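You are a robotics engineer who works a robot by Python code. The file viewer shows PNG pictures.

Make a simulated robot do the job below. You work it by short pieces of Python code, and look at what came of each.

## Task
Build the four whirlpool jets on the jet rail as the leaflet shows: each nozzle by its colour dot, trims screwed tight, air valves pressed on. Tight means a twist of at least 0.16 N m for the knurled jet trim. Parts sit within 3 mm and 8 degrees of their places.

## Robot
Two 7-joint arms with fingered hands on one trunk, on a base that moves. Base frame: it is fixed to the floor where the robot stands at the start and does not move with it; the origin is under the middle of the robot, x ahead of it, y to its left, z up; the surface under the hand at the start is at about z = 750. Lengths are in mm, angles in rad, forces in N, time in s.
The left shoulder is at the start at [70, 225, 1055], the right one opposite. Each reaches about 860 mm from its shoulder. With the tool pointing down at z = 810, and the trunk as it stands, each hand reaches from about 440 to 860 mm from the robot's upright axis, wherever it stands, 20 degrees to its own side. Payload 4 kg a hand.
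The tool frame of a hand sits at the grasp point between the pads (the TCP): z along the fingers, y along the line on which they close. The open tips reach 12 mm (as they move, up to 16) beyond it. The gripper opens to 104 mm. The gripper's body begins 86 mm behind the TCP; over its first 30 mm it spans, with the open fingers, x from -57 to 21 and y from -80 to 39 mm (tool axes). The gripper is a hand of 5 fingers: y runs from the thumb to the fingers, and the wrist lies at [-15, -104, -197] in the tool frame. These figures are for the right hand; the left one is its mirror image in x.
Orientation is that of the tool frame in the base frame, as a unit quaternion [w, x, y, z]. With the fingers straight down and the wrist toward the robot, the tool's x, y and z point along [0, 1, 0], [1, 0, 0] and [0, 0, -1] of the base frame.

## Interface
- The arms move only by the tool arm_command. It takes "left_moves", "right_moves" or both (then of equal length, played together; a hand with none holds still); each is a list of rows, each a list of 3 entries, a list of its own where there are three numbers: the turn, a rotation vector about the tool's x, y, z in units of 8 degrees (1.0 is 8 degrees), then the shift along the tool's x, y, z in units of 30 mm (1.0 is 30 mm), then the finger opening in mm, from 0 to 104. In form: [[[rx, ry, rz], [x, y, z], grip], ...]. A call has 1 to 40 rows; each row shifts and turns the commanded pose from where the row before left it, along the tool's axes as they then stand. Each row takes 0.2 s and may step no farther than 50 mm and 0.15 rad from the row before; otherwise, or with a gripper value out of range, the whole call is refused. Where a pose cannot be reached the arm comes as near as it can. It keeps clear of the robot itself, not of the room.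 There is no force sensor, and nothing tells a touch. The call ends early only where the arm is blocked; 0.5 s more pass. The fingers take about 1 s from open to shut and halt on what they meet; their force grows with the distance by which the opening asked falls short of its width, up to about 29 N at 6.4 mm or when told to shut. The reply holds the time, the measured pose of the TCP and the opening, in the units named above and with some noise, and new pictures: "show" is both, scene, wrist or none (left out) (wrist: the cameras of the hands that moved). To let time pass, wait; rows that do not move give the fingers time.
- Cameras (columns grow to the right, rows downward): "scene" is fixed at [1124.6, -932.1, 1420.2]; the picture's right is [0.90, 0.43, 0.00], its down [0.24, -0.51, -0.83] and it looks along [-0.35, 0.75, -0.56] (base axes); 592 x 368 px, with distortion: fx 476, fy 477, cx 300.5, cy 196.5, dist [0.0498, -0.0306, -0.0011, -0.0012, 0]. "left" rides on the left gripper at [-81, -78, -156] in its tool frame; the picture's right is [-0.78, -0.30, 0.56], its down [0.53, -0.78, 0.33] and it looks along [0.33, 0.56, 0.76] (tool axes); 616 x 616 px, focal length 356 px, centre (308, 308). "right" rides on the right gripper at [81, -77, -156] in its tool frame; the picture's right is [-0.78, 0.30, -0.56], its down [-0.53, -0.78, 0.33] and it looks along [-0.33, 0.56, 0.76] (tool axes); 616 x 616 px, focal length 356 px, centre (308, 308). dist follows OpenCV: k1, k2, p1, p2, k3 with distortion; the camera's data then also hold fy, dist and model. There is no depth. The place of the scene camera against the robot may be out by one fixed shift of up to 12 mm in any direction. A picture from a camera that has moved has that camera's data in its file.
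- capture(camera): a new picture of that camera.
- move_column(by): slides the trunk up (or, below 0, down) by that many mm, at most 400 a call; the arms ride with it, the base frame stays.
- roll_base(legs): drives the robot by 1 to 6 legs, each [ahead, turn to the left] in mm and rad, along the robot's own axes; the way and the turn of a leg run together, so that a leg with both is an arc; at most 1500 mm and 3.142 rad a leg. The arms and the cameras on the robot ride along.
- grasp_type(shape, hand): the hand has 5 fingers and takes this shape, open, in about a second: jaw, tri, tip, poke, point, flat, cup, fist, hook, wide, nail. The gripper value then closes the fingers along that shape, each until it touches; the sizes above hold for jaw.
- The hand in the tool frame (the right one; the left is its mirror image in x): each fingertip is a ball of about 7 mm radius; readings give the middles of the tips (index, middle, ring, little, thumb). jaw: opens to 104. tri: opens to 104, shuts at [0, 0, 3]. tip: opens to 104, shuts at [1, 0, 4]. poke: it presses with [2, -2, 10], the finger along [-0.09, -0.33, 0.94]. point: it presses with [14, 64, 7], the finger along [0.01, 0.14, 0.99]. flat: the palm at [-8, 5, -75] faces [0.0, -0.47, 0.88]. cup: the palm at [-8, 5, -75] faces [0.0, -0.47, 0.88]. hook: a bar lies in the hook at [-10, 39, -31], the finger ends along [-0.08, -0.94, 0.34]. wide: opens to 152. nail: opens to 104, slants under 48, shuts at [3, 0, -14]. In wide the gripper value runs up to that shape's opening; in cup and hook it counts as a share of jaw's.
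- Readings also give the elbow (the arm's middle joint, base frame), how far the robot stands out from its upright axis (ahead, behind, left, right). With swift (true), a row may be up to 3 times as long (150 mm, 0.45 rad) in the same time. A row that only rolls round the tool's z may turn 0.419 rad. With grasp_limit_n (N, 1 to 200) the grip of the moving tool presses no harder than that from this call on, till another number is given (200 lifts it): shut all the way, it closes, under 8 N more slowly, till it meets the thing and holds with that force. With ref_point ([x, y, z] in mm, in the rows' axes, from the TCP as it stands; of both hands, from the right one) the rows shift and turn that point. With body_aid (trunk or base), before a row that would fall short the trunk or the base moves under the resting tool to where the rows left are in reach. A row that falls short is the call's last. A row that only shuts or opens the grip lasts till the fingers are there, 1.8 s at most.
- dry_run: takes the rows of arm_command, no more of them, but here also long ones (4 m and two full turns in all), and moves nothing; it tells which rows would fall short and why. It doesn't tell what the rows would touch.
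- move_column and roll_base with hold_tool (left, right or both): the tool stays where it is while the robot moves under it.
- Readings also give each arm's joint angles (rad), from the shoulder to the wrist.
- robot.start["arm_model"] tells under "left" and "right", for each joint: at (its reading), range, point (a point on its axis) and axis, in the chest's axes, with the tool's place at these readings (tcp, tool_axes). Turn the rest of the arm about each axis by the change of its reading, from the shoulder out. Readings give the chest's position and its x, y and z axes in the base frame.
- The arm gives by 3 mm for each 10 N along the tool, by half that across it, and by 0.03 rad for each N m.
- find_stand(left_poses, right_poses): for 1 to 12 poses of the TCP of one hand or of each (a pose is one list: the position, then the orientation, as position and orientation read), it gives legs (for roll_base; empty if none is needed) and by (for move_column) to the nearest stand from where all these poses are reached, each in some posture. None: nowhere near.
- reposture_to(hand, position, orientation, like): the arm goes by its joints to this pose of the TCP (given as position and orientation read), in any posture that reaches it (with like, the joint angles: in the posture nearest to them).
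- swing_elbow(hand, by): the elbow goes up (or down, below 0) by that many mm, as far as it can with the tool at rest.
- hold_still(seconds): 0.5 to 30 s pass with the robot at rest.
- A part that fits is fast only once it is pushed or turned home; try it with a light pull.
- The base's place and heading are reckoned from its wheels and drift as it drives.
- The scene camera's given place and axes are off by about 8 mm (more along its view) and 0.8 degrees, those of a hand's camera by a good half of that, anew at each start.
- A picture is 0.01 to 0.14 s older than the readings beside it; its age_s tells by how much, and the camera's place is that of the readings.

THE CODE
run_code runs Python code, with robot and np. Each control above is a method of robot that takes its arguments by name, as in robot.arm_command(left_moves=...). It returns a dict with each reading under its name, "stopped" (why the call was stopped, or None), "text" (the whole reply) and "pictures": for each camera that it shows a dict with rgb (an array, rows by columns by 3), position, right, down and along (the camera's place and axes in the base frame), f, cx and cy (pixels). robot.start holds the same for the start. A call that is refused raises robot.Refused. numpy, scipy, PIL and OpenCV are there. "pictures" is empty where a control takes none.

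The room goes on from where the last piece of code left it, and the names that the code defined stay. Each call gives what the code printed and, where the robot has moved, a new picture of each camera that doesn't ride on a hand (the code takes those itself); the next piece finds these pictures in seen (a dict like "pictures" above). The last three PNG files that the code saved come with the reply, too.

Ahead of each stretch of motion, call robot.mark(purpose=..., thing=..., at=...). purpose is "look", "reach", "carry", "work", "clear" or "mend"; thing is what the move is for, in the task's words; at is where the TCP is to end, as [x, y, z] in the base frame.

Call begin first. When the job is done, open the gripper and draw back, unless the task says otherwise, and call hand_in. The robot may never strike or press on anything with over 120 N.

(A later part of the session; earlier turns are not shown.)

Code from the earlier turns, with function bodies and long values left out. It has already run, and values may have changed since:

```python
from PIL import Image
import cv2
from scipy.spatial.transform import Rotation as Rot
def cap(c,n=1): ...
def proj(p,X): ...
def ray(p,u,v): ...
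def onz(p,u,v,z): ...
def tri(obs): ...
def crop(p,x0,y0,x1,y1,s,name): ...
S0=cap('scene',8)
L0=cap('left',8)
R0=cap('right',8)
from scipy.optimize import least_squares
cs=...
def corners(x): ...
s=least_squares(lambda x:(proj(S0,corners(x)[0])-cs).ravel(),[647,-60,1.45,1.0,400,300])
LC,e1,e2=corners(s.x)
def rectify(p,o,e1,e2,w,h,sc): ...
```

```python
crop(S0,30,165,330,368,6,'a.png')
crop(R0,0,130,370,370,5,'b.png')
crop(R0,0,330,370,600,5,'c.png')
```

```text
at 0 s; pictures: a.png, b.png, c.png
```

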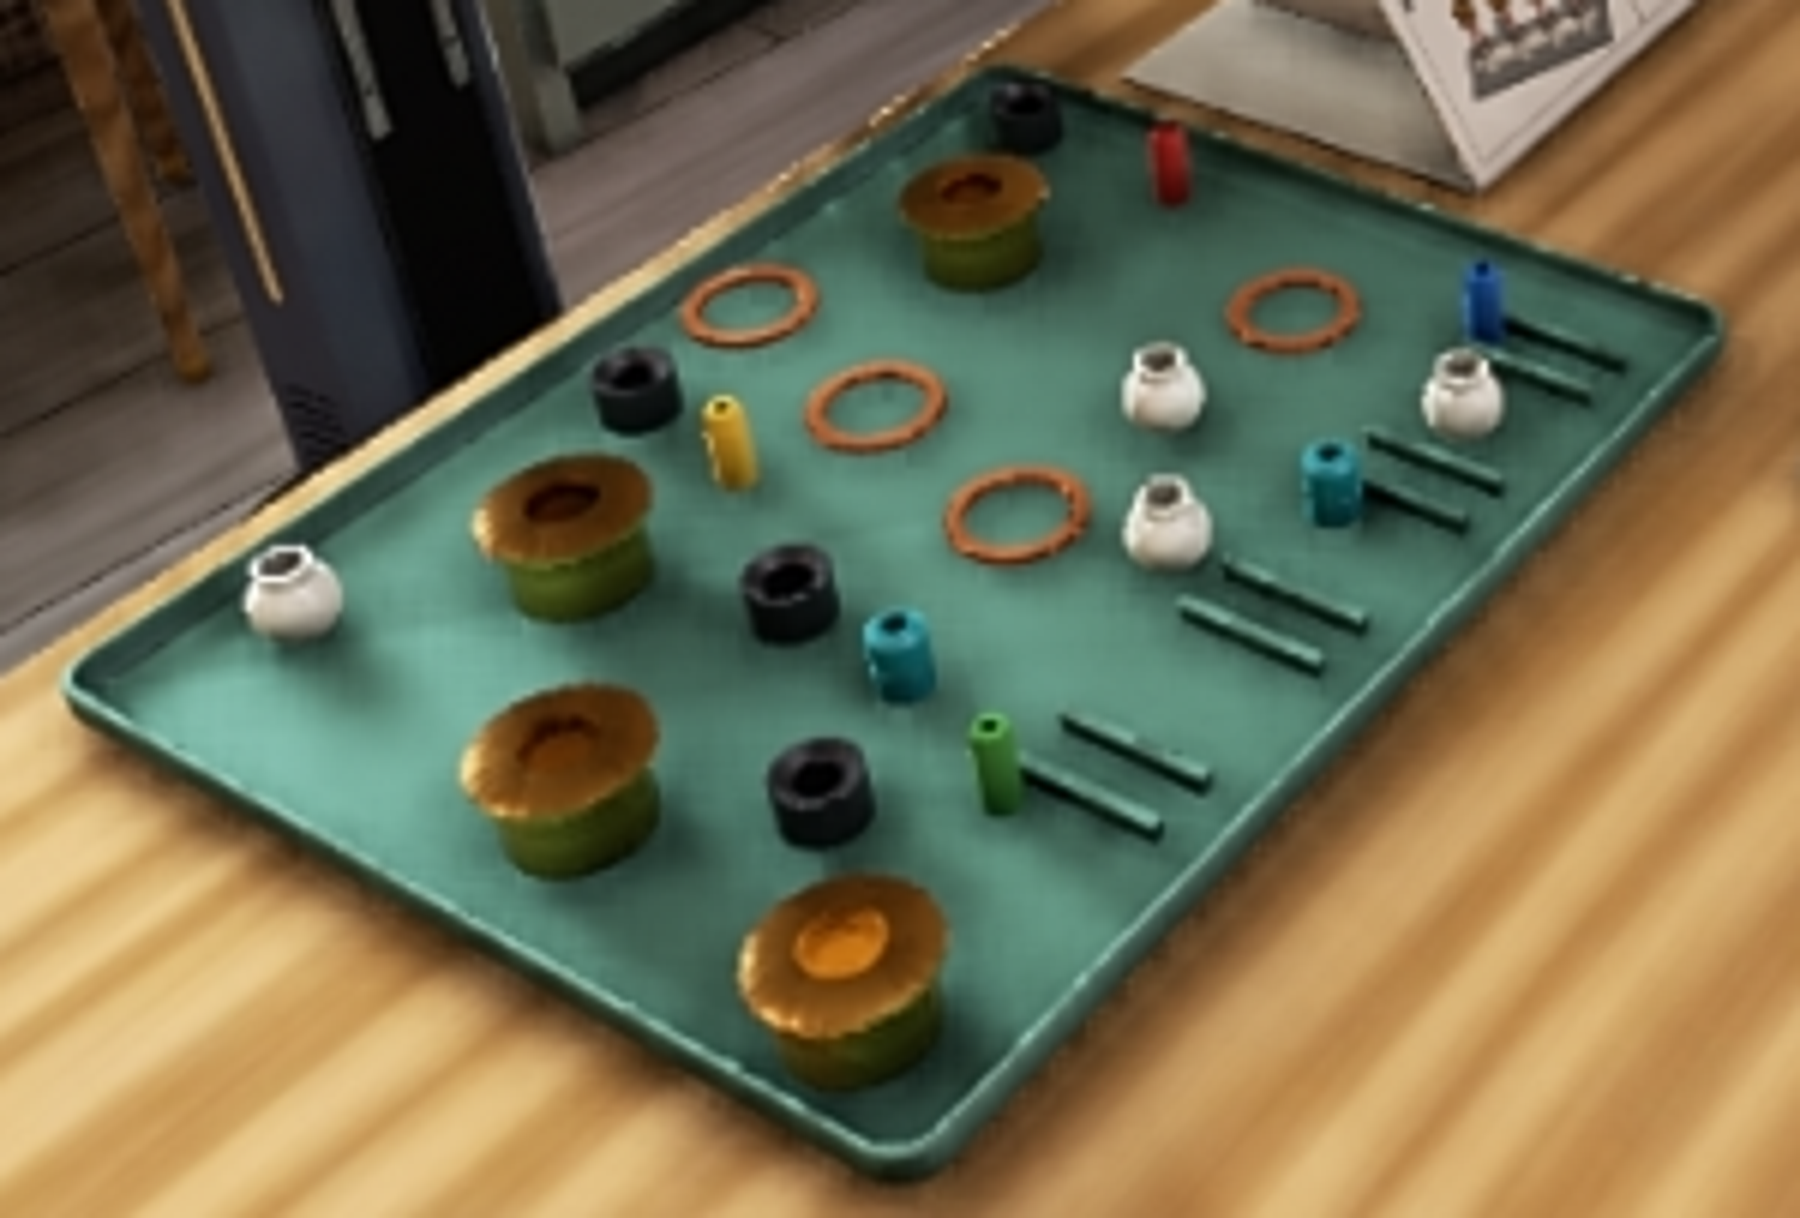

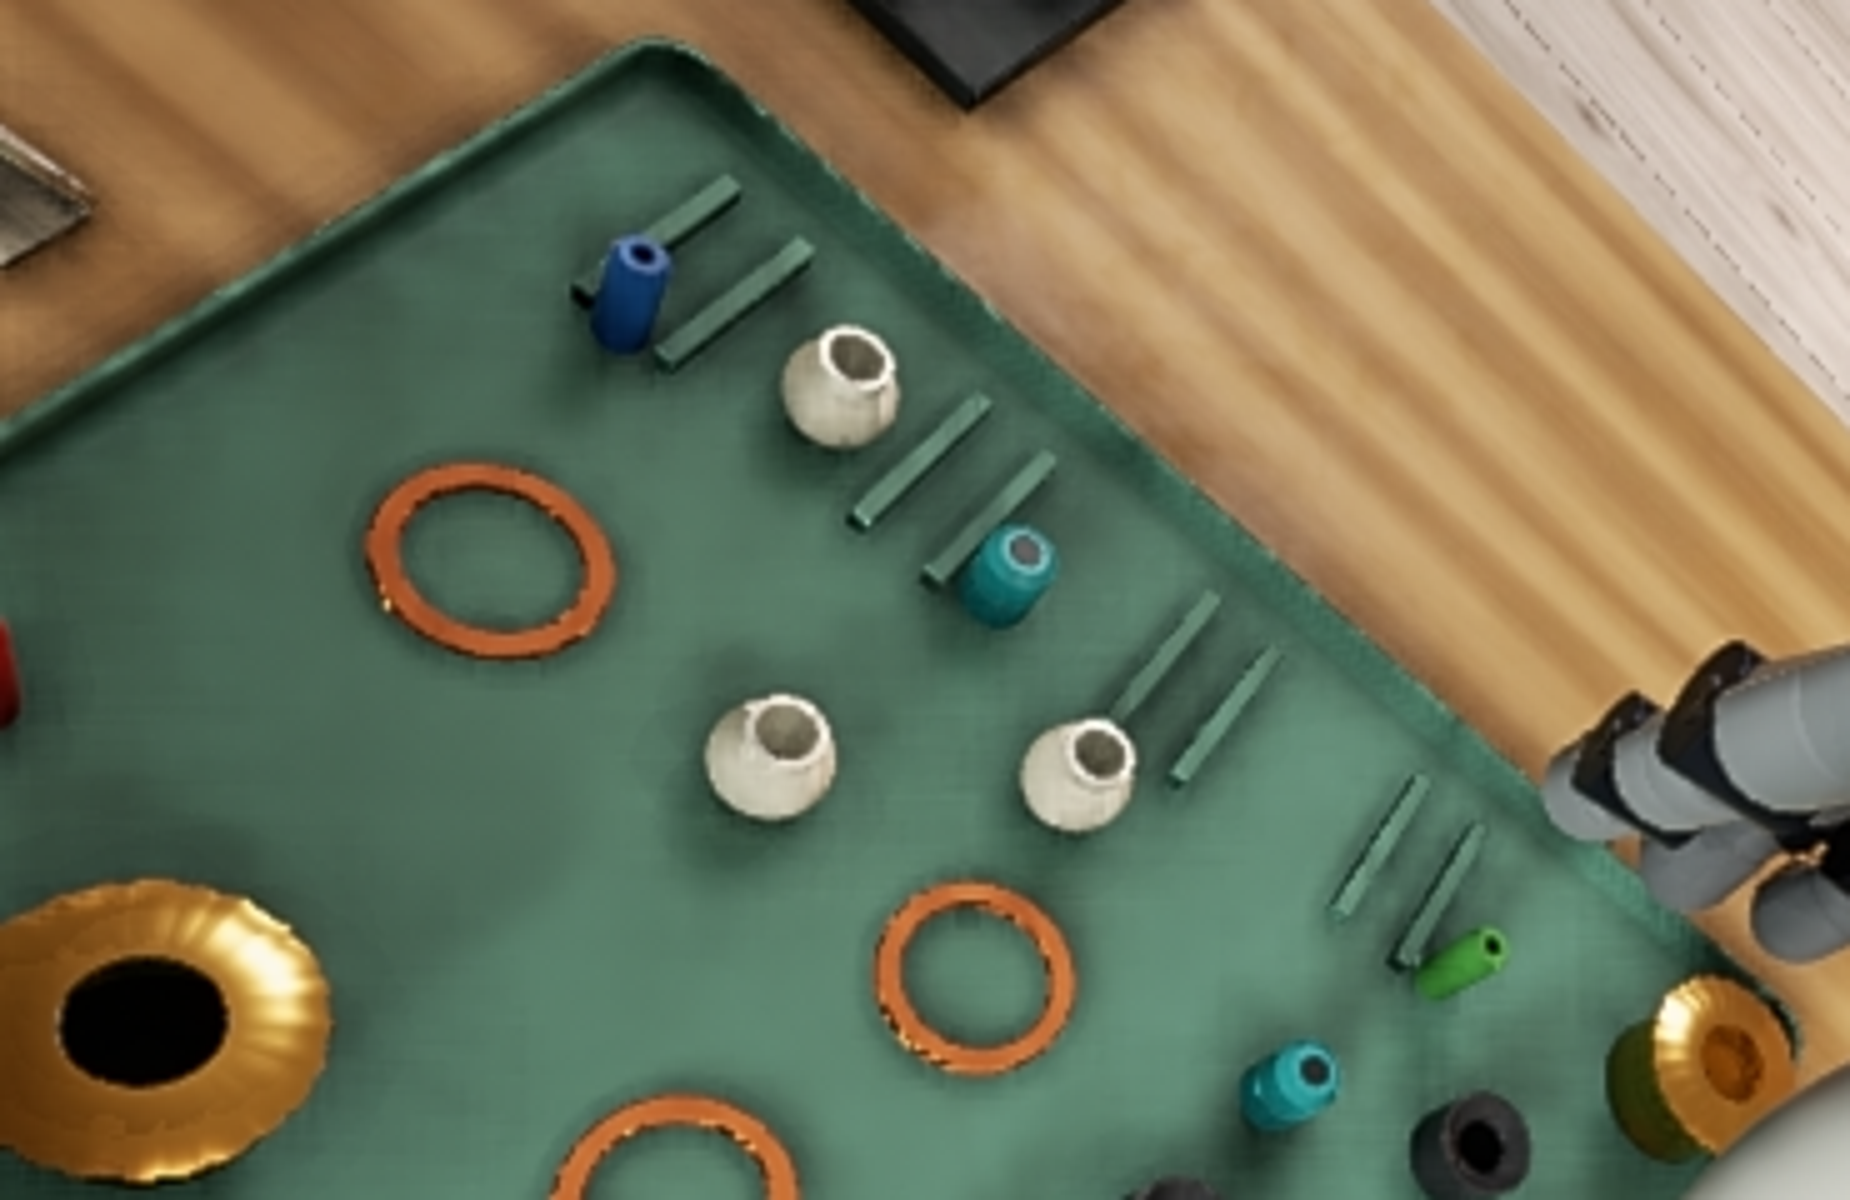

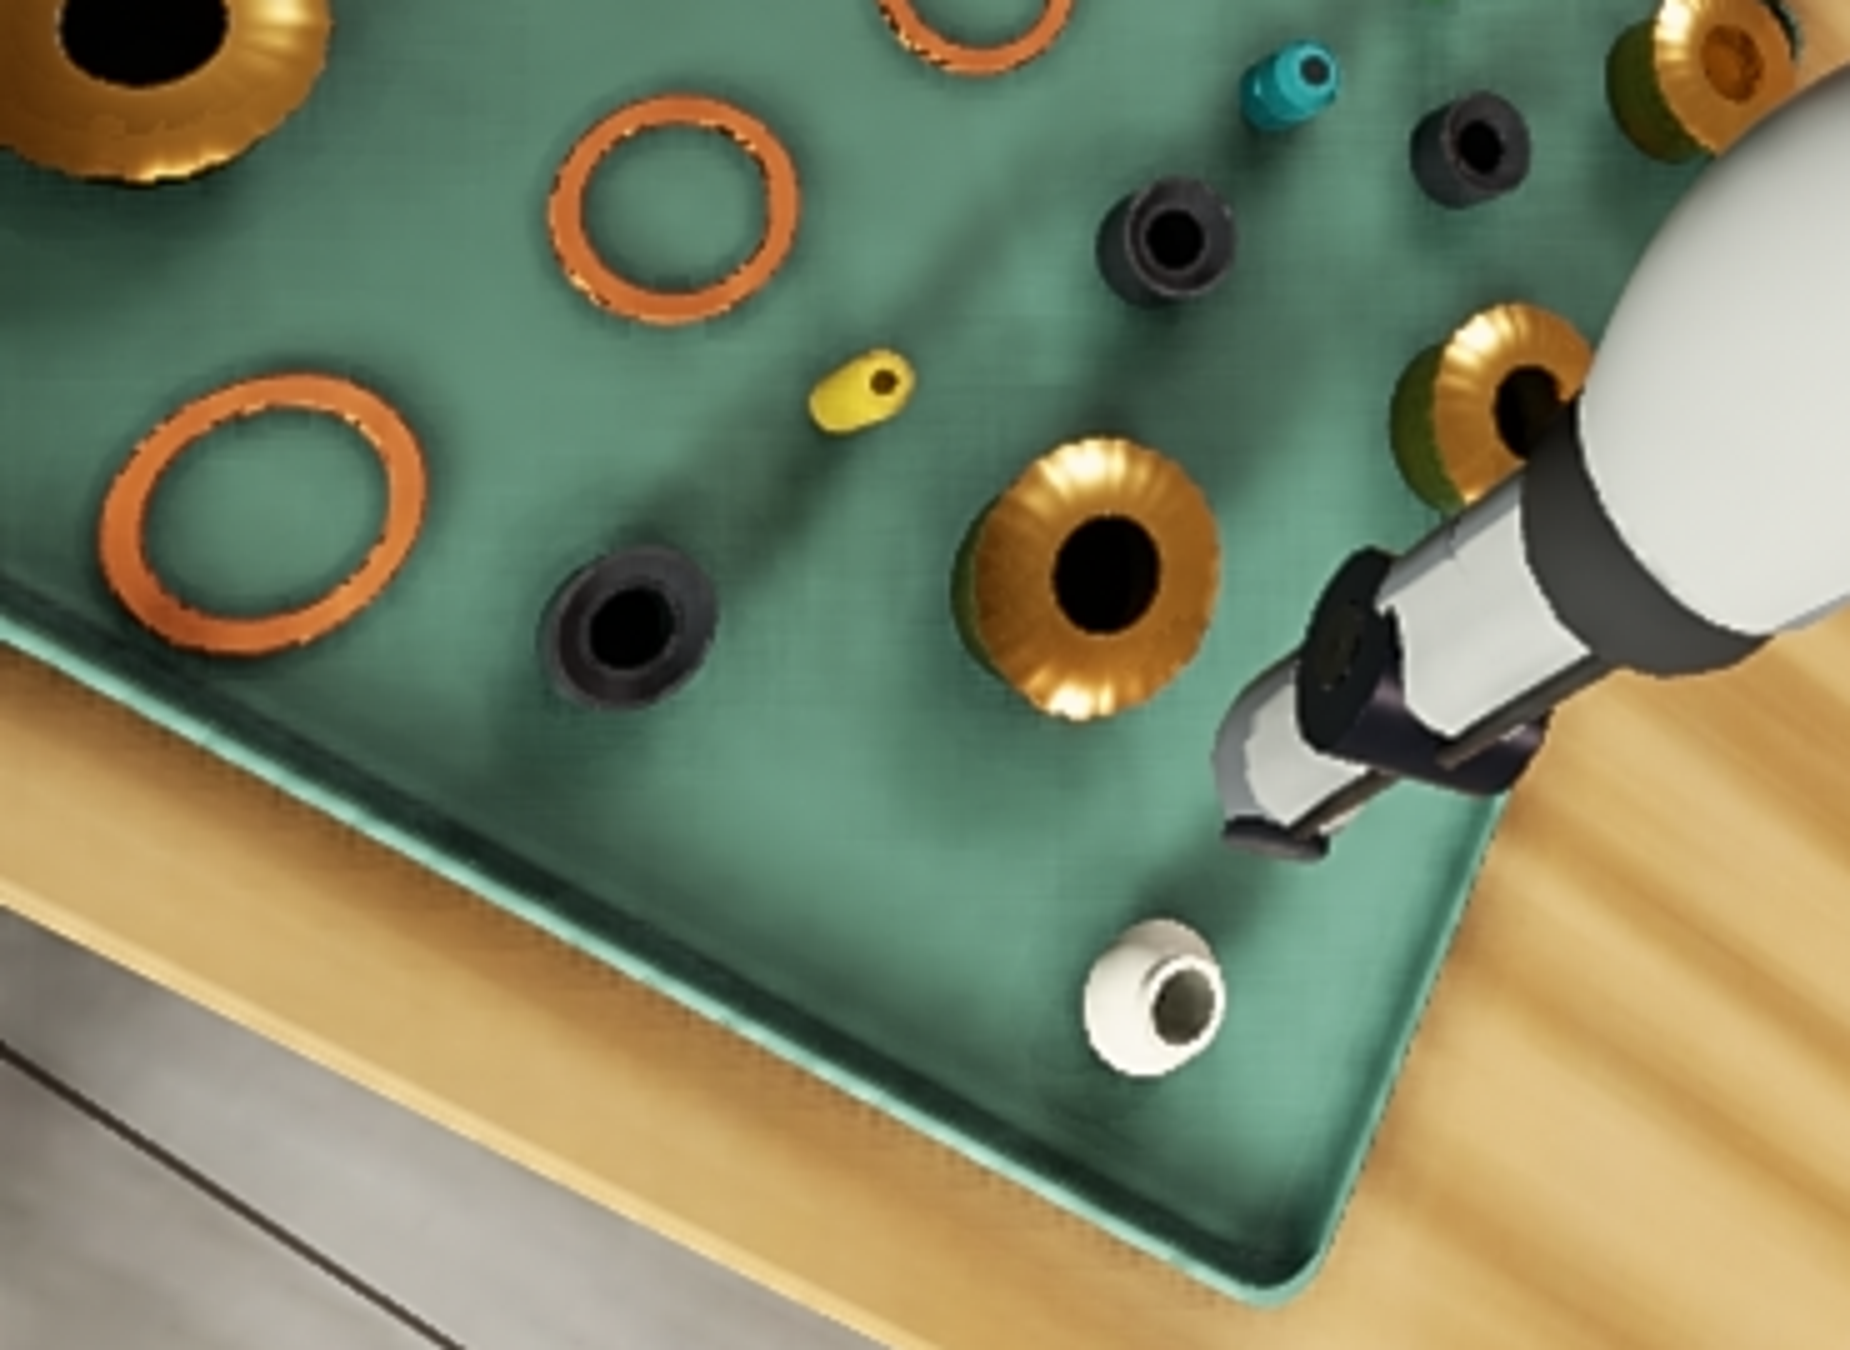

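```python
def cv(x0,y0,s,d): return {k:(x0+v[0]/s,y0+v[1]/s) for k,v in d.items()}
oS=cv(30-.5,165-.5,6,dict(red=(1167,127),blue=(1482,268),yellow=(722,405),green=(990,725),vA=(1331,452),vB=(898,622),b1=(1461,362),b2=(1158,356),b3=(1161,490),b4=(280,562),r1=(1294,310),r2=(1017,514),r3=(876,405),r4=(750,305),s1=(1024,100),s2=(633,371),s3=(787,573),s4=(819,768),t1=(972,186),t2=(561,500),t3=(557,738),t4=(842,942)))
oS.update(cv(320-.5,140-.5,9,dict(J1=(502,675),J2=(667,487),J3=(820,315),J4=(947,168),P1=(376,603),P2=(686,275),c1=(103,918),c2=(585,1108),c3=(1175,315))))
oR=cv(0,130,5,dict(blue=(643,253),b1=(857,354),vA=(1025,549),b2=(785,731),b3=(1099,750),r1=(490,559),r2=(975,977),green=(1491,943),vB=(1315,1070),t1=(143,1021),t4=(1732,1061),s4=(1479,1145)))
oR.update(cv(0,330,5,dict(r3=(674,208),r4=(263,512),yellow=(884,381),s2=(634,625),s3=(1178,237),t2=(1107,573),b4=(1184,1003))))
oR.update(cv(20,0,6,dict(J1=(1112,420),J2=(793,88),P1=(775,413),c1=(1046,895),c2=(1312,708))))
oL=cv(240,40,5,dict(J1=(1080,143),J2=(708,408),J3=(392,628),J4=(128,815),P1=(1002,497),P2=(345,917),c1=(1537,352)))
def adj(p,x):
    # x: rotation (rad) and shift in camera axes
    q=dict(p);M=np.stack([p['right'],p['down'],p['along']],1)
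    M2=M@Rot.from_rotvec(x[:3]).as_matrix()
    q['position']=p['position']+M@x[3:6];q['right'],q['down'],q['along']=M2.T;return q
views=[(S0,oS),(R0,oR),(L0,oL)]
names=[k for k in oS if sum(k in o for p,o in views)>1]
X0=np.array([tri([(p,*o[k]) for p,o in views if k in o])[0] for k in names])
def res(x):
    r=[];X=x[18:].reshape(-1,3)
    for i,(p,o) in enumerate(views):
        q=adj(p,x[6*i:6*i+6])
        for k,Xk in zip(names,X):
            if k in o: r+=list((proj(q,Xk)[0]-o[k])/.5)
        sa,sp=(.008,6) if i==0 else (.0045,3)
        r+=list(x[6*i:6*i+3]/sa)+list(x[6*i+3:6*i+6]/sp)
    for g in [['r1','r2','r3','r4'],['b1','b2','b3','b4'],['J1','J2','J3','J4'],['blue','green','yellow'],['vA','vB'],['s2','s3','s4'],['t1','t2','t4'],['P1','P2'],['c1','c2']]:
        z=np.array([X[names.index(k),2] for k in g]);r+=list((z-z.mean())/.3)
    return np.array(r)
s=least_squares(res,np.r_[np.zeros(18),X0.ravel()],x_scale=np.r_[np.tile([.01]*3+[5]*3,3),np.ones(X0.size)])
print(s.cost,s.x[:18].reshape(3,6)*[57.3,57.3,57.3,1,1,1])
W=dict(zip(names,s.x[18:].reshape(-1,3)))
Sc=adj(S0,s.x[:6]);Rc=adj(R0,s.x[6:12]);Lc=adj(L0,s.x[12:18])
for k,k2 in [('red','blue'),('s1','s2'),('t3','t2'),('c3','c1')]: W[k]=onz(Sc,*oS[k],W[k2][2])
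for k in W: print(k,W[k])
```

```text
16.478910994324725 [[ 0.22  0.02  0.7  -3.47  4.22  1.07]
 [ 0.22 -0.01 -0.47  0.74 -1.16 -5.63]
 [ 0.02  0.11  0.1   2.44 -1.35  4.15]]
blue [ 695.72 -159.36  788.43]
yellow [ 487.59 -343.52  788.41]
green [ 668.22 -436.15  788.38]
vA [ 693.34 -270.94  781.59]
vB [ 607.88 -405.12  781.6 ]
b1 [ 712.59 -209.25  783.32]
b2 [ 608.69 -250.22  783.26]
b3 [ 652.13 -314.52  783.32]
b4 [ 404.29 -463.86  783.2 ]
r1 [ 619.65 -174.06  756.28]
r2 [ 591.88 -320.27  756.28]
r3 [ 507.41 -289.82  756.28]
r4 [ 423.05 -257.72  756.26]
s2 [ 428.93 -326.19  773.24]
s3 [ 552.59 -393.26  773.25]
s4 [ 619.45 -461.79  773.22]
t1 [ 485.47 -191.94  788.81]
t2 [ 472.61 -406.93  788.81]
t4 [ 681.65 -525.16  788.85]
J1 [ 917.97 -135.27  822.77]
J2 [931.87 -40.81 822.74]
J3 [946.33  55.05 822.84]
J4 [959.48 148.91 822.85]
P1 [870.69 -80.   795.51]
P2 [897.77 109.96 795.4 ]
c1 [ 838.37 -184.03  760.78]
c2 [ 964.21 -201.69  760.82]
red [ 532.52 -123.07  788.43]
s1 [ 451.4  -110.04  773.24]
t3 [ 550.84 -495.35  788.81]
c3 [1021.35  200.5   760.78]
at 0 s; pictures: none, as the robot has not moved
```

```python
print('near edge',onz(Rc,0,511,750),onz(Rc,232,616,750),onz(Sc,0,297,750),onz(Sc,235,147,750))
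print('far corner',onz(Sc,495,163,750),onz(Sc,385,367,750), onz(Sc,349,128,750))
print('tray',[onz(Sc,30-.5+u/6,165-.5+v/6,765) for u,v in [(60,690),(1000,60),(1735,315),(895,1170)]])
print('leaflet base',onz(Sc,30-.5+1120/6,165-.5+80/6,752))
def Rdown(yaw):
    # tool y heading = yaw
    c,s_=np.cos(yaw),np.sin(yaw)
    return np.array([[-s_,c,0],[c,s_,0],[0,0,-1.]])
def quat(R):
    q=Rot.from_matrix(R).as_quat();return [q[3],q[0],q[1],q[2]]
def pose(p,yaw): return [float(v) for v in list(p)+quat(Rdown(yaw))]
ps=[pose([960,149,840],.3),pose([918,-135,840],0),pose([404,-464,770],-.8),pose([682,-525,770],-.4),pose([451,-110,770],0),pose([423,-258,760],0)]
print(robot.find_stand(right_poses=ps))
print(robot.find_stand(right_poses=ps[:1]))
crop(S0,0,0,250,260,5,'a.png');crop(S0,350,180,550,368,6,'b.png')
```

```text
near edge [ 354.57 -260.58  750.  ] [ 332.9  -508.84  750.  ] [ 321.75 -581.33  750.  ] [411.14 121.3  750.  ]
far corner [1120.3   329.84  750.  ] [1033.99 -432.97  750.  ] [676.45 377.88 750.  ]
tray [array([ 367.66, -526.46,  765.  ]), array([414.05, -76.15, 765.  ]), array([ 782.57, -117.98,  765.  ]), array([ 727.39, -568.17,  765.  ])]
leaflet base [458.39 -51.53 752.  ]
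{'stopped': None, 'text': 'legs: None\nby: None', 'legs': None, 'by': None, 'pictures': {}}
{'stopped': None, 'text': 'legs: [[0.0, 0.96], [915.5, 0.0], [0.0, -0.96]]\nby: 0.0', 'legs': [[0.0, 0.96], [915.5, 0.0], [0.0, -0.96]], 'by': 0.0, 'pictures': {}}
at 0 s; pictures: scene, a.png, b.png
```

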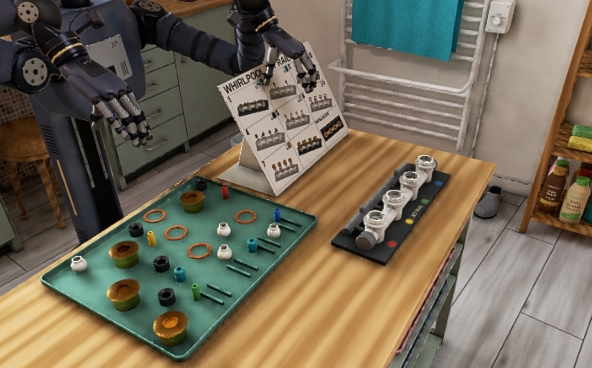

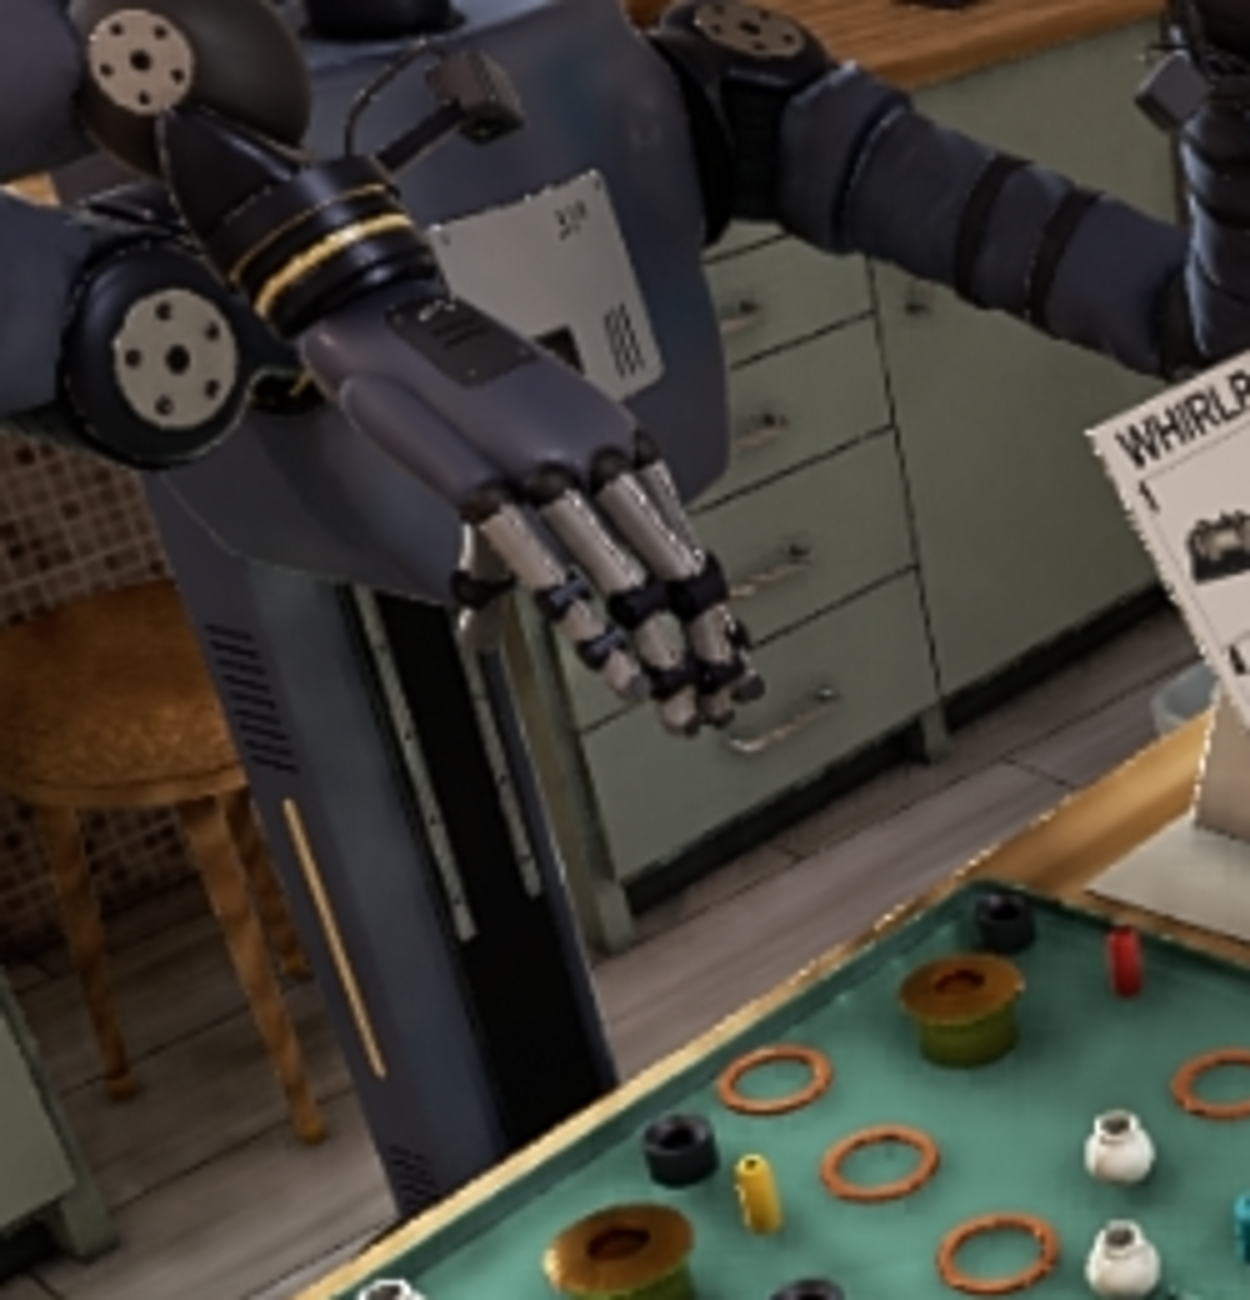

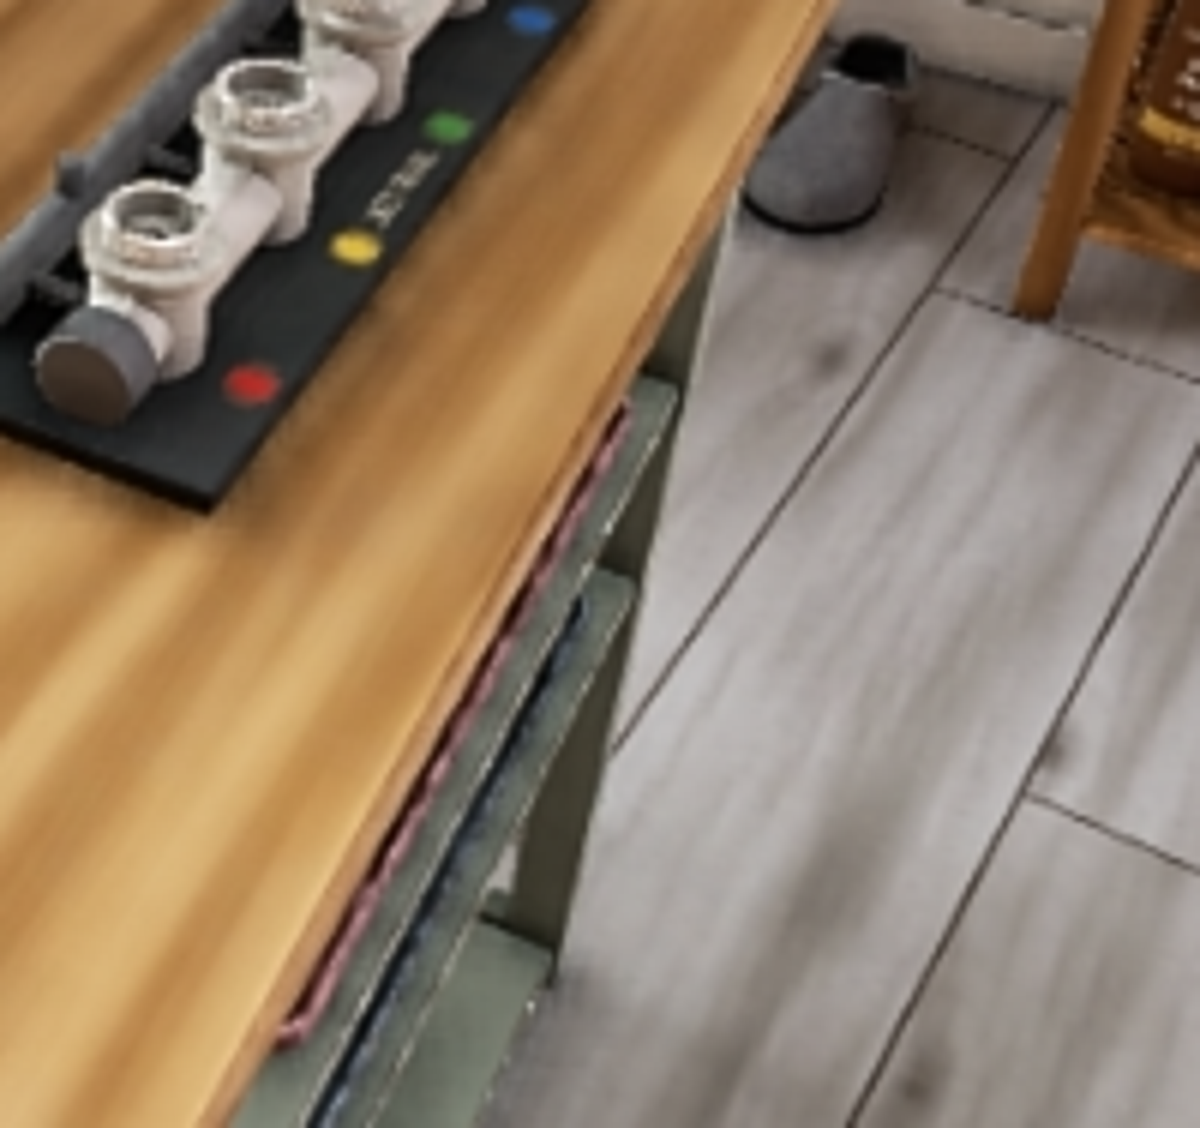

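```python
def stand_of(legs):
    x=y=h=0
    for a,t in legs:
        if abs(t)>1e-6 and abs(a)>1e-6:
            r=a/t;x+=r*(np.sin(h+t)-np.sin(h));y-=r*(np.cos(h+t)-np.cos(h))
        else: x+=a*np.cos(h);y+=a*np.sin(h)
        h+=t
    return round(x),round(y),round(h,2)
for p,yaw in [([820,-250,840],0),([850,-250,840],0),([880,-250,840],0),([900,-250,840],0),([920,-250,840],0),([918,-135,840],0),([932,-41,840],0),([946,55,840],0),([960,149,840],0),([960,149,840],.6),([870,-80,810],0),([898,110,810],0)]:
    r=robot.find_stand(right_poses=[pose(p,yaw)])
    print(p,yaw,r['legs'],r['by'],stand_of(r['legs']) if r['legs'] is not None else None)
```

```text
[820, -250, 840] 0 [[0.0, -0.785], [106.1, 0.0], [0.0, 1.047]] 0.0 (75, -75, 0.26)
[850, -250, 840] 0 [[75.0, 0.0], [0.0, 0.524]] 0.0 (75, 0, 0.52)
[880, -250, 840] 0 [[0.0, -0.785], [106.1, 0.0], [0.0, 1.309]] 0.0 (75, -75, 0.52)
[900, -250, 840] 0 [[0.0, -0.785], [106.1, 0.0], [0.0, 1.833]] 0.0 (75, -75, 1.05)
[920, -250, 840] 0 [[0.0, -1.107], [167.7, 0.0], [0.0, 2.154]] 0.0 (75, -150, 1.05)
[918, -135, 840] 0 [[0.0, -0.785], [106.1, 0.0], [0.0, 1.833]] 0.0 (75, -75, 1.05)
[932, -41, 840] 0 [[75.0, 0.0], [0.0, 1.047]] 0.0 (75, 0, 1.05)
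[946, 55, 840] 0 [[0.0, 0.785], [106.1, 0.0], [0.0, 0.262]] 0.0 (75, 75, 1.05)
[960, 149, 840] 0 [[0.0, 1.03], [874.6, 0.0], [0.0, -1.03]] 0.0 (450, 750, 0.0)
[960, 149, 840] 0.6 [[0.0, 0.895], [960.5, 0.0], [0.0, -0.895]] 0.0 (601, 749, 0.0)
[870, -80, 810] 0 [[0.0, 0.785], [106.1, 0.0], [0.0, -0.262]] 0.0 (75, 75, 0.52)
[898, 110, 810] 0 [[75.0, 0.0], [0.0, 1.047]] 0.0 (75, 0, 1.05)
at 0 s; pictures: scene
```

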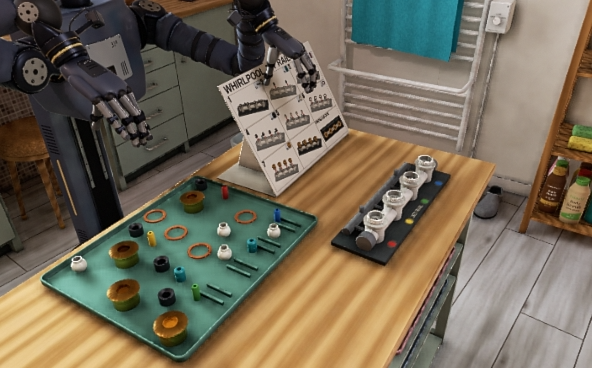

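```python
AM=robot.start['arm_model']
def rodr(a,t):
    K=np.array([[0,-a[2],a[1]],[a[2],0,-a[0]],[-a[1],a[0],0]]);return np.eye(3)+np.sin(t)*K+(1-np.cos(t))*K@K
class Arm:
    def __init__(s,m):
        s.q0=np.array(m['at']);s.rng=np.array(m['range']);s.P=np.array(m['point']);s.A=np.array(m['axis']);s.A/=np.linalg.norm(s.A,axis=1)[:,None]
        s.t=np.array(m['tcp']);s.R=np.array(m['tool_axes']).T
    def fk(s,q):
        R=np.eye(3);t=np.zeros(3);P=[];A=[]
        for i in range(7):
            P.append(R@s.P[i]+t);A.append(R@s.A[i])
            Ri=rodr(s.A[i],q[i]-s.q0[i]);t=t+R@(s.P[i]-Ri@s.P[i]);R=R@Ri
        return R@s.t+t,R@s.R,np.array(P),np.array(A)
    def ik(s,p,R,q,it=60,m=.08):
        q=q.copy();lo=s.rng[:,0]+m;hi=s.rng[:,1]-m;lo[3]=.3
        for i in range(it):
            t,Rq,P,A=s.fk(q);e=np.r_[(p-t)/300,Rot.from_matrix(R@Rq.T).as_rotvec()]
            if np.linalg.norm(e)<2e-3: return q,True
            J=np.vstack([np.cross(A,t-P).T/300,A.T])
            w=np.ones(7)
            for k in range(2):
                Jw=J*w;d=w*(Jw.T@np.linalg.solve(Jw@Jw.T+2e-3*np.eye(6),e))
                bad=((q<=lo+1e-6)&(d<0))|((q>=hi-1e-6)&(d>0))
                if not bad.any():break
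                w[bad]=0
            d*=min(1,.4/np.abs(d).max());q=np.clip(q+d,lo,hi)
        return q,False
RA=Arm(AM['right'])
def Rz(a): return rodr(np.array([0,0,1.]),a)
def yawscan(st,p,yaws):
    x,y,h,z=st;B=Rz(h);pc=B.T@(np.array(p)-[x,y,z]);out=[];q=RA.q0.copy();Q=[]
    for yw in yaws:
        q2,ok=RA.ik(pc,B.T@Rdown(yw),q,25)
        if not ok: q2,ok=RA.ik(pc,B.T@Rdown(yw),RA.q0,40)
        if ok:q=q2
        out.append(ok);Q.append(q2)
    return out,Q
yaws=np.radians(np.arange(-150,151,15))
import time
t0=time.time()
for st in [(110,60,1.1,1150),(105,20,.9,1150),(105,20,.9,1220),(105,20,.7,1150)]:
    print(st,'shoulder',np.array(st[:2])+(Rz(st[2])@[70,-225,0])[:2])
    for k in ['J1','J4','b4','t4','s1','red','r4','s2','t1']:
        o,Q=yawscan(st,W[k]+[0,0,20 if k[0]=='J' else -5],yaws)
        print('  %4s'%k,''.join(('0' if abs(y)<.01 else '#') if v else '.' for v,y in zip(o,yaws)))
print(time.time()-t0)
print('wall',onz(Sc,520,192,0),'radiator', onz(Sc,462,152,200),onz(Sc,112,181,0),onz(Sc,186,152,0),onz(Sc,62,227,0),onz(Sc,20,252,0),onz(Sc,520,233,0))
```

```text
(110, 60, 1.1, 1150) shoulder [342.27  20.33]
    J1 ...#######0#####.....
    J4 ........##0#####.....
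    b4 .#.#######0##........
    t4 .#######..0..........
    s1 ............#########
   red ...........##########
    r4 ..........0##########
    s2 .....................
    t1 ..................###
(105, 20, 0.9, 1150) shoulder [324.76 -65.03]
    J1 .....#####0#####.....
    J4 .....................
    b4 ..#..........########
    t4 ..########0##........
    s1 ##.............######
   red ####.........########
    r4 ...........##########
    s2 .................####
    t1 ............#########
(105, 20, 0.9, 1220) shoulder [324.76 -65.03]
    J1 ....######0#####.....
    J4 .....................
    b4 .#########0##........
    t4 ..########0##........
    s1 #######...0##########
   red ##########0##########
    r4 ..####.......########
    s2 ...................##
    t1 ##..##....0##########
(105, 20, 0.7, 1150) shoulder [ 303.49 -106.99]
    J1 .......###0#####.....
    J4 .....................
    b4 .#####.........######
    t4 .#########0###.......
    s1 ####............#####
   red #####.........#######
    r4 .............########
    s2 ..#......#0##########
    t1 ###..........########
25.732255220413208
wall [1273.27 1485.      0.  ] radiator [ 949.75 1426.34  200.  ] [-805.47  682.58    0.  ] [-632.05 1130.38    0.  ] [-722.72  258.94    0.  ] [-746.79   45.78    0.  ] [1299.97 1112.78    0.  ]
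at 0 s; pictures: none, as the robot has not moved
```

```python
t_,R_,P_,A_=RA.fk(np.zeros(7));print(t_,R_,P_,A_,sep='\n')
```

```text
[  34.79 -210.1  -860.23]
[[ 0.   0.8 -0.6]
 [ 1.  -0.  -0. ]
 [-0.  -0.6 -0.8]]
[[  69.8  -154.9     0.1 ]
 [  69.8  -224.9     0.1 ]
 [  69.81 -225.    -98.86]
 [  89.88 -224.93 -329.87]
 [  69.96 -224.99 -429.05]
 [  70.02 -225.04 -639.87]
 [  70.02 -225.11 -694.86]]
[[ 0. -1.  0.]
 [-1. -0. -0.]
 [ 0. -0. -1.]
 [ 0. -1.  0.]
 [ 0. -0. -1.]
 [-0. -1.  0.]
 [ 0. -0. -1.]]
at 0 s; pictures: none, as the robot has not moved
```

```python
import warnings;warnings.filterwarnings('ignore')
SH=np.array([69.8,-224.9,0.1]);EE=np.array([20.,0,-330]);FF=np.array([-20.,0,-310]);RT0=R_.copy();WT=RT0.T@(P_[5]-t_);print(WT)
q4s=np.linspace(.13,2.513,400);d4=np.array([np.linalg.norm(EE+rodr(np.array([0,-1.,0]),a)@FF) for a in q4s])
PS=np.linspace(-np.pi,np.pi,72,endpoint=False);RNG=RA.rng
def aik(pc,Rc_,m=.05):
    w=pc+Rc_@WT-SH;d=np.linalg.norm(w)
    if d>d4[0]-3 or d<d4[-1]+3: return np.zeros((0,7)),np.zeros((0,3))
    q4=np.interp(-d,-d4,q4s);R4=Rot.from_rotvec([0,-q4,0]);w0=EE+R4.apply(FF);u=w/d;u0=w0/np.linalg.norm(w0)
    ax=np.cross(u0,u);Ra=Rot.from_rotvec(ax/np.linalg.norm(ax)*np.arccos(np.clip(u0@u,-1,1)))
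    R3=Rot.from_rotvec(PS[:,None]*u)*Ra
    a=-R3.as_euler('YXZ');el=SH+R3.apply(EE)
    Rw=(R3*R4).inv()*Rot.from_matrix(Rc_@RT0.T);b=-Rw.as_euler('ZYZ')
    wrap=lambda x:(x+np.pi)%(2*np.pi)-np.pi
    a2=wrap(np.c_[a[:,0]+np.pi,np.pi-a[:,1],a[:,2]+np.pi]);b2=wrap(np.c_[b[:,0]+np.pi,-b[:,1],b[:,2]+np.pi])
    Q=np.vstack([np.c_[aa,np.full(len(a),q4),bb] for aa in (a,a2) for bb in (b,b2)]);E=np.vstack([el]*4)
    mm=np.full(7,m);mm[3]=0
    ok=((Q>=RNG[:,0]+mm)&(Q<=RNG[:,1]-mm)).all(1)&(Q[:,5]<0)
    return Q[ok],E[ok]
def sols(st,p,R,m=.05):
    x,y,h,z=st;B=Rz(h);Q,E=aik(B.T@(np.array(p)-[x,y,z]),B.T@R,m);return Q,E@B.T+[x,y,z]
def show(st,keys):
    print(st,'shoulder',np.array(st[:2])+(Rz(st[2])@[70,-225,0])[:2])
    for k in keys:
        s_=''
        for yw in yaws:
            Q,E=sols(st,W[k]+[0,0,20 if k[0]=='J' else -5],Rdown(yw));n=(E[:,2]>900).sum()
            s_+=('|' if abs(yw)<.01 else '')+(str(min(9,(n+2)//3)) if n else '.')
        print('  %5s'%k,s_)
for st in [(110,60,1.1,1150),(105,20,.9,1150),(105,20,.9,1250),(105,20,.7,1150),(115,100,.8,1200)]:
    show(st,['J1','J4','b4','t4','s1','red','r4','s2','t1'])
```

```text
[ -15.   -104.42 -197.21]
(110, 60, 1.1, 1150) shoulder [342.27  20.33]
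     J1 ..99999999|999999.....
     J4 .....99999|999999.....
     b4 3445556999|98762.25888
     t4 .999999999|9..........
     s1 99........|.1.12379999
    red 99999.....|22269999999
     r4 9863211334|2..44532123
     s2 6773211335|43136654211
     t1 9999....21|...24568999
(105, 20, 0.9, 1150) shoulder [324.76 -65.03]
     J1 ...9999999|999999.....
     J4 .......999|99999......
     b4 9999641135|66522543213
     t4 9999999999|999........
     s1 985.......|....8999999
    red 999865....|..999999999
     r4 9998....1.|..114579999
     s2 9999953211|..234458999
     t1 9999......|.4799999999
(105, 20, 0.9, 1250) shoulder [324.76 -65.03]
     J1 ....999999|99999......
     J4 ........99|9999.......
     b4 9999897899|99954399753
     t4 .999999999|99.........
     s1 7655669996|54333367779
    red 9765468997|55789999999
     r4 7587654211|24567654454
     s2 9997544443|34687643245
     t1 9856995322|33357778999
(105, 20, 0.7, 1150) shoulder [ 303.49 -106.99]
     J1 ....999999|999999.....
     J4 .........9|9999.......
     b4 9999999765|44332479999
     t4 9999999999|9999.......
     s1 53332.....|.....999999
    red 8744311...|...99999999
     r4 9975.....1|23689999999
     s2 99999..432|24699999999
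     t1 9876......|..999999999
(115, 100, 0.8, 1200) shoulder [325.17  -6.54]
     J1 ...9999999|99999......
     J4 ......9999|99999......
     b4 9998645679|99993289753
     t4 ..99999999|9..........
     s1 8653486212|11246899999
    red 9996698667|99999999999
     r4 999963211.|.2444445799
     s2 8999953113|54444334699
     t1 9999997543|23789999999
at 0 s; pictures: none, as the robot has not moved
```

```python
def q2R(q): return Rot.from_quat([q[1],q[2],q[3],q[0]]).as_matrix()
ST={}
def upd(r):
    if 'right_position' in r:
        ST['p']=np.array(r['right_position']);ST['R']=q2R(r['right_orientation']);ST['g']=r['right_grip_width'];ST['r']=r
    return r
def yawof(R): return np.arctan2(R[1,1]-R[0,0],R[0,1]+R[1,0])
def rep(tag=''):
    r=ST['r'];e=Rot.from_matrix(ST['R']@CMD['R'].T).as_rotvec()
    print(tag,'t=%.1f'%r['time'],'p',ST['p'],'err',ST['p']-CMD['p'],'rot err(deg)',np.degrees(e),'yaw %.1f'%np.degrees(yawof(ST['R'])),'g',ST['g'],'elbow',r['right_elbow'],'q',r['right_joint angles'],'chest z',r['chest position'][2],'STOP:'+str(r['stopped']) if r['stopped'] else '')
upd(robot.start)
CMD=dict(p=ST['p'].copy(),R=ST['R'].copy(),g=104.)
def rows_of(poses):
    p,R=CMD['p'],CMD['R'];rows=[]
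    for p2,R2,g in poses:
        rv=Rot.from_matrix(R.T@R2).as_rotvec()/np.radians(8);sh=R.T@(np.array(p2)-p)/30
        rows.append([[float(v) for v in rv],[float(v) for v in sh],float(g)]);p,R=np.array(p2,float),R2
    return rows
def path(wps,v=42.,w=.135,blend=40.,acc=.45):
    """wps: list of (p,yaw,grip); rounded corners, eased start and end"""
    P=[np.r_[CMD['p'],yawof(CMD['R']),CMD['g']]]+[np.r_[np.array(a,float),b,c] for a,b,c in wps]
    P=np.array(P);sc=np.array([1/v]*3+[1/w,1/25.])
    def L(d): d=d*sc;return max(np.linalg.norm(d[:3]),abs(d[3]),abs(d[4]),1e-6)
    pts=[P[0]]
    for i in range(1,len(P)-1):
        a,b=P[i-1]-P[i],P[i+1]-P[i];la,lb=np.linalg.norm(a[:3])+1e-6,np.linalg.norm(b[:3])+1e-6
        A=P[i]+a*min(.5,blend/la);B=P[i]+b*min(.5,blend/lb)
        for t in np.linspace(0,1,9): pts.append((1-t)**2*A+2*t*(1-t)*P[i]+t*t*B)
    pts.append(P[-1]);pts=np.array(pts)
    s=np.r_[0,np.cumsum([L(d) for d in np.diff(pts,axis=0)])];T=s[-1]
    n=1
    while True:
        pr=np.minimum(1,acc*np.minimum(np.arange(1,n+1),np.arange(n,0,-1)))
        if pr.sum()>=T: break
        n+=1
    ss=np.cumsum(pr)/pr.sum()*T
    out=np.array([np.interp(ss,s,pts[:,k]) for k in range(5)]).T
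    return [(o[:3],Rdown(o[3]),o[4]) for o in out]
def play(poses,tag='',quiet=False,**kw):
    for i in range(0,len(poses),40):
        ch=poses[i:i+40];r=upd(robot.arm_command(right_moves=rows_of(ch),**kw))
        CMD['p'],CMD['R'],CMD['g']=np.array(ch[-1][0],float),ch[-1][1],ch[-1][2]
        if r['stopped']: print(r['text']);rep(tag);raise RuntimeError('stopped')
    if not quiet: rep(tag)
    return r
def dry(poses):
    r=robot.dry_run(right_moves=rows_of(poses[:40]));return r['text']
def mark(pu,th,at): robot.mark(purpose=pu,thing=th,at=[float(v) for v in at])
mark('reach','air valve',[690,-272,870])
r=upd(robot.grasp_type(shape='tri',hand='right'));print(r['text'])
print(dry(path([([680,-272,880],-.3,50)])))
```

```text
time: 0.9
left_position: [604.1, 90.1, 985.3]
left_orientation: [-0.001, 0.707, 0.707, -0.001]
left_grip_width: 103.4
left_shape: jaw
left_fingertips: [[-6.1, 57.6, 3.4], [11.2, 59.3, 4.1], [27.9, 60.0, -0.2], [43.3, 57.3, -19.1], [0.2, -59.3, 2.9]]
left_joint angles: [1.185, 0.168, -0.565, 1.651, 0.454, -2.009, 0.639]
left_elbow: [380.7, 267.4, 947.4]
right_position: [477.1, -352.5, 1031.2]
right_orientation: [0.0, 0.707, 0.708, 0.0]
right_grip_width: 102.1
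right_shape: tri
right_fingertips: [[8.9, 58.7, 2.9], [-8.1, 59.2, 3.6], [-25.1, -7.1, -49.1], [-36.2, -8.8, -56.4], [0.7, -59.2, 1.1]]
right_joint angles: [-0.058, 2.065, 0.33, 2.016, 1.754, -1.033, 0.646]
right_elbow: [95.6, -513.2, 1215.2]
trunk travel left (down, up): [-550.0, 390.0]
robot x, y, heading: [1.2, -2.0, 0.001]
stands out: [680.0, 270.0, 339.0, 593.0]
chest position: [-0.1, -0.1, 1055.1]
chest axes: [[1.0, 0.0, -0.0001], [0.0, 1.0, 0.0001], [0.0001, -0.0001, 1.0]]
every row is in reach
right fingertips at the last pose, as now bent (base frame): [[738.0, -280.0, 876.0], [733.0, -297.0, 875.0], [664.0, -293.0, 929.0], [660.0, -303.0, 935.0], [623.0, -254.0, 877.0]]
at 1 s; pictures: scene
```

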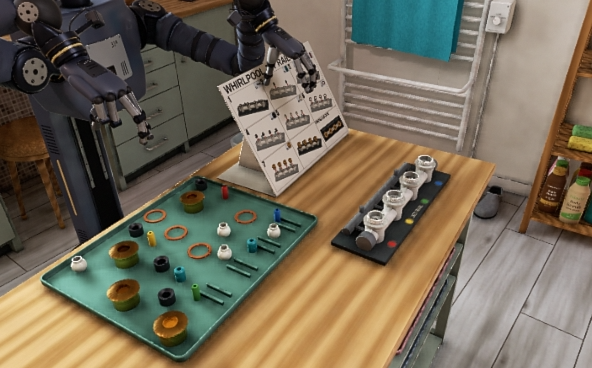

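```python
VIEWS={}
def look(name,n=6,save=True,sc=2):
    p=cap('right',n);p['tp']=ST['p'].copy();p['tR']=ST['R'].copy();p['cp']=CMD['p'].copy();p['cR']=CMD['R'].copy();VIEWS[name]=p
    if save: Image.fromarray(p['rgb']).resize((616*sc,616*sc),Image.BICUBIC).save('w.png')
    return p
play(path([([690,-271,880],-.2,48)]))
p=look('v1')
print(p['position'],p['tR'].T@(p['position']-p['tp']))
for i in range(4):
    q=robot.capture(camera='right');print(q['pictures']['right']['position'],q['pictures']['right']['along'],[k for k in q])
```

```text
t=3.0 p [ 689.3 -268.   879.8] err [-0.7  3.  -0.2] rot err(deg) [0.18 0.15 0.01] yaw -11.4 g 49.1 elbow [323.4, -392.0, 1180.1] q [-1.056, 2.562, 0.754, 1.393, 1.52, -0.775, 1.07] chest z 1055.2 
[ 632.1 -174.3 1033.8] [  80.88  -75.13 -153.56]
[ 632.1 -174.3 1033.8] [ 0.48 -0.43 -0.76] ['stopped', 'text', 'taken', 'pictures']
[ 632.1 -174.3 1033.8] [ 0.48 -0.43 -0.76] ['stopped', 'text', 'taken', 'pictures']
[ 632.1 -174.3 1033.8] [ 0.48 -0.43 -0.76] ['stopped', 'text', 'taken', 'pictures']
[ 632.1 -174.3 1033.8] [ 0.48 -0.43 -0.76] ['stopped', 'text', 'taken', 'pictures']
at 3 s; pictures: scene, w.png
```

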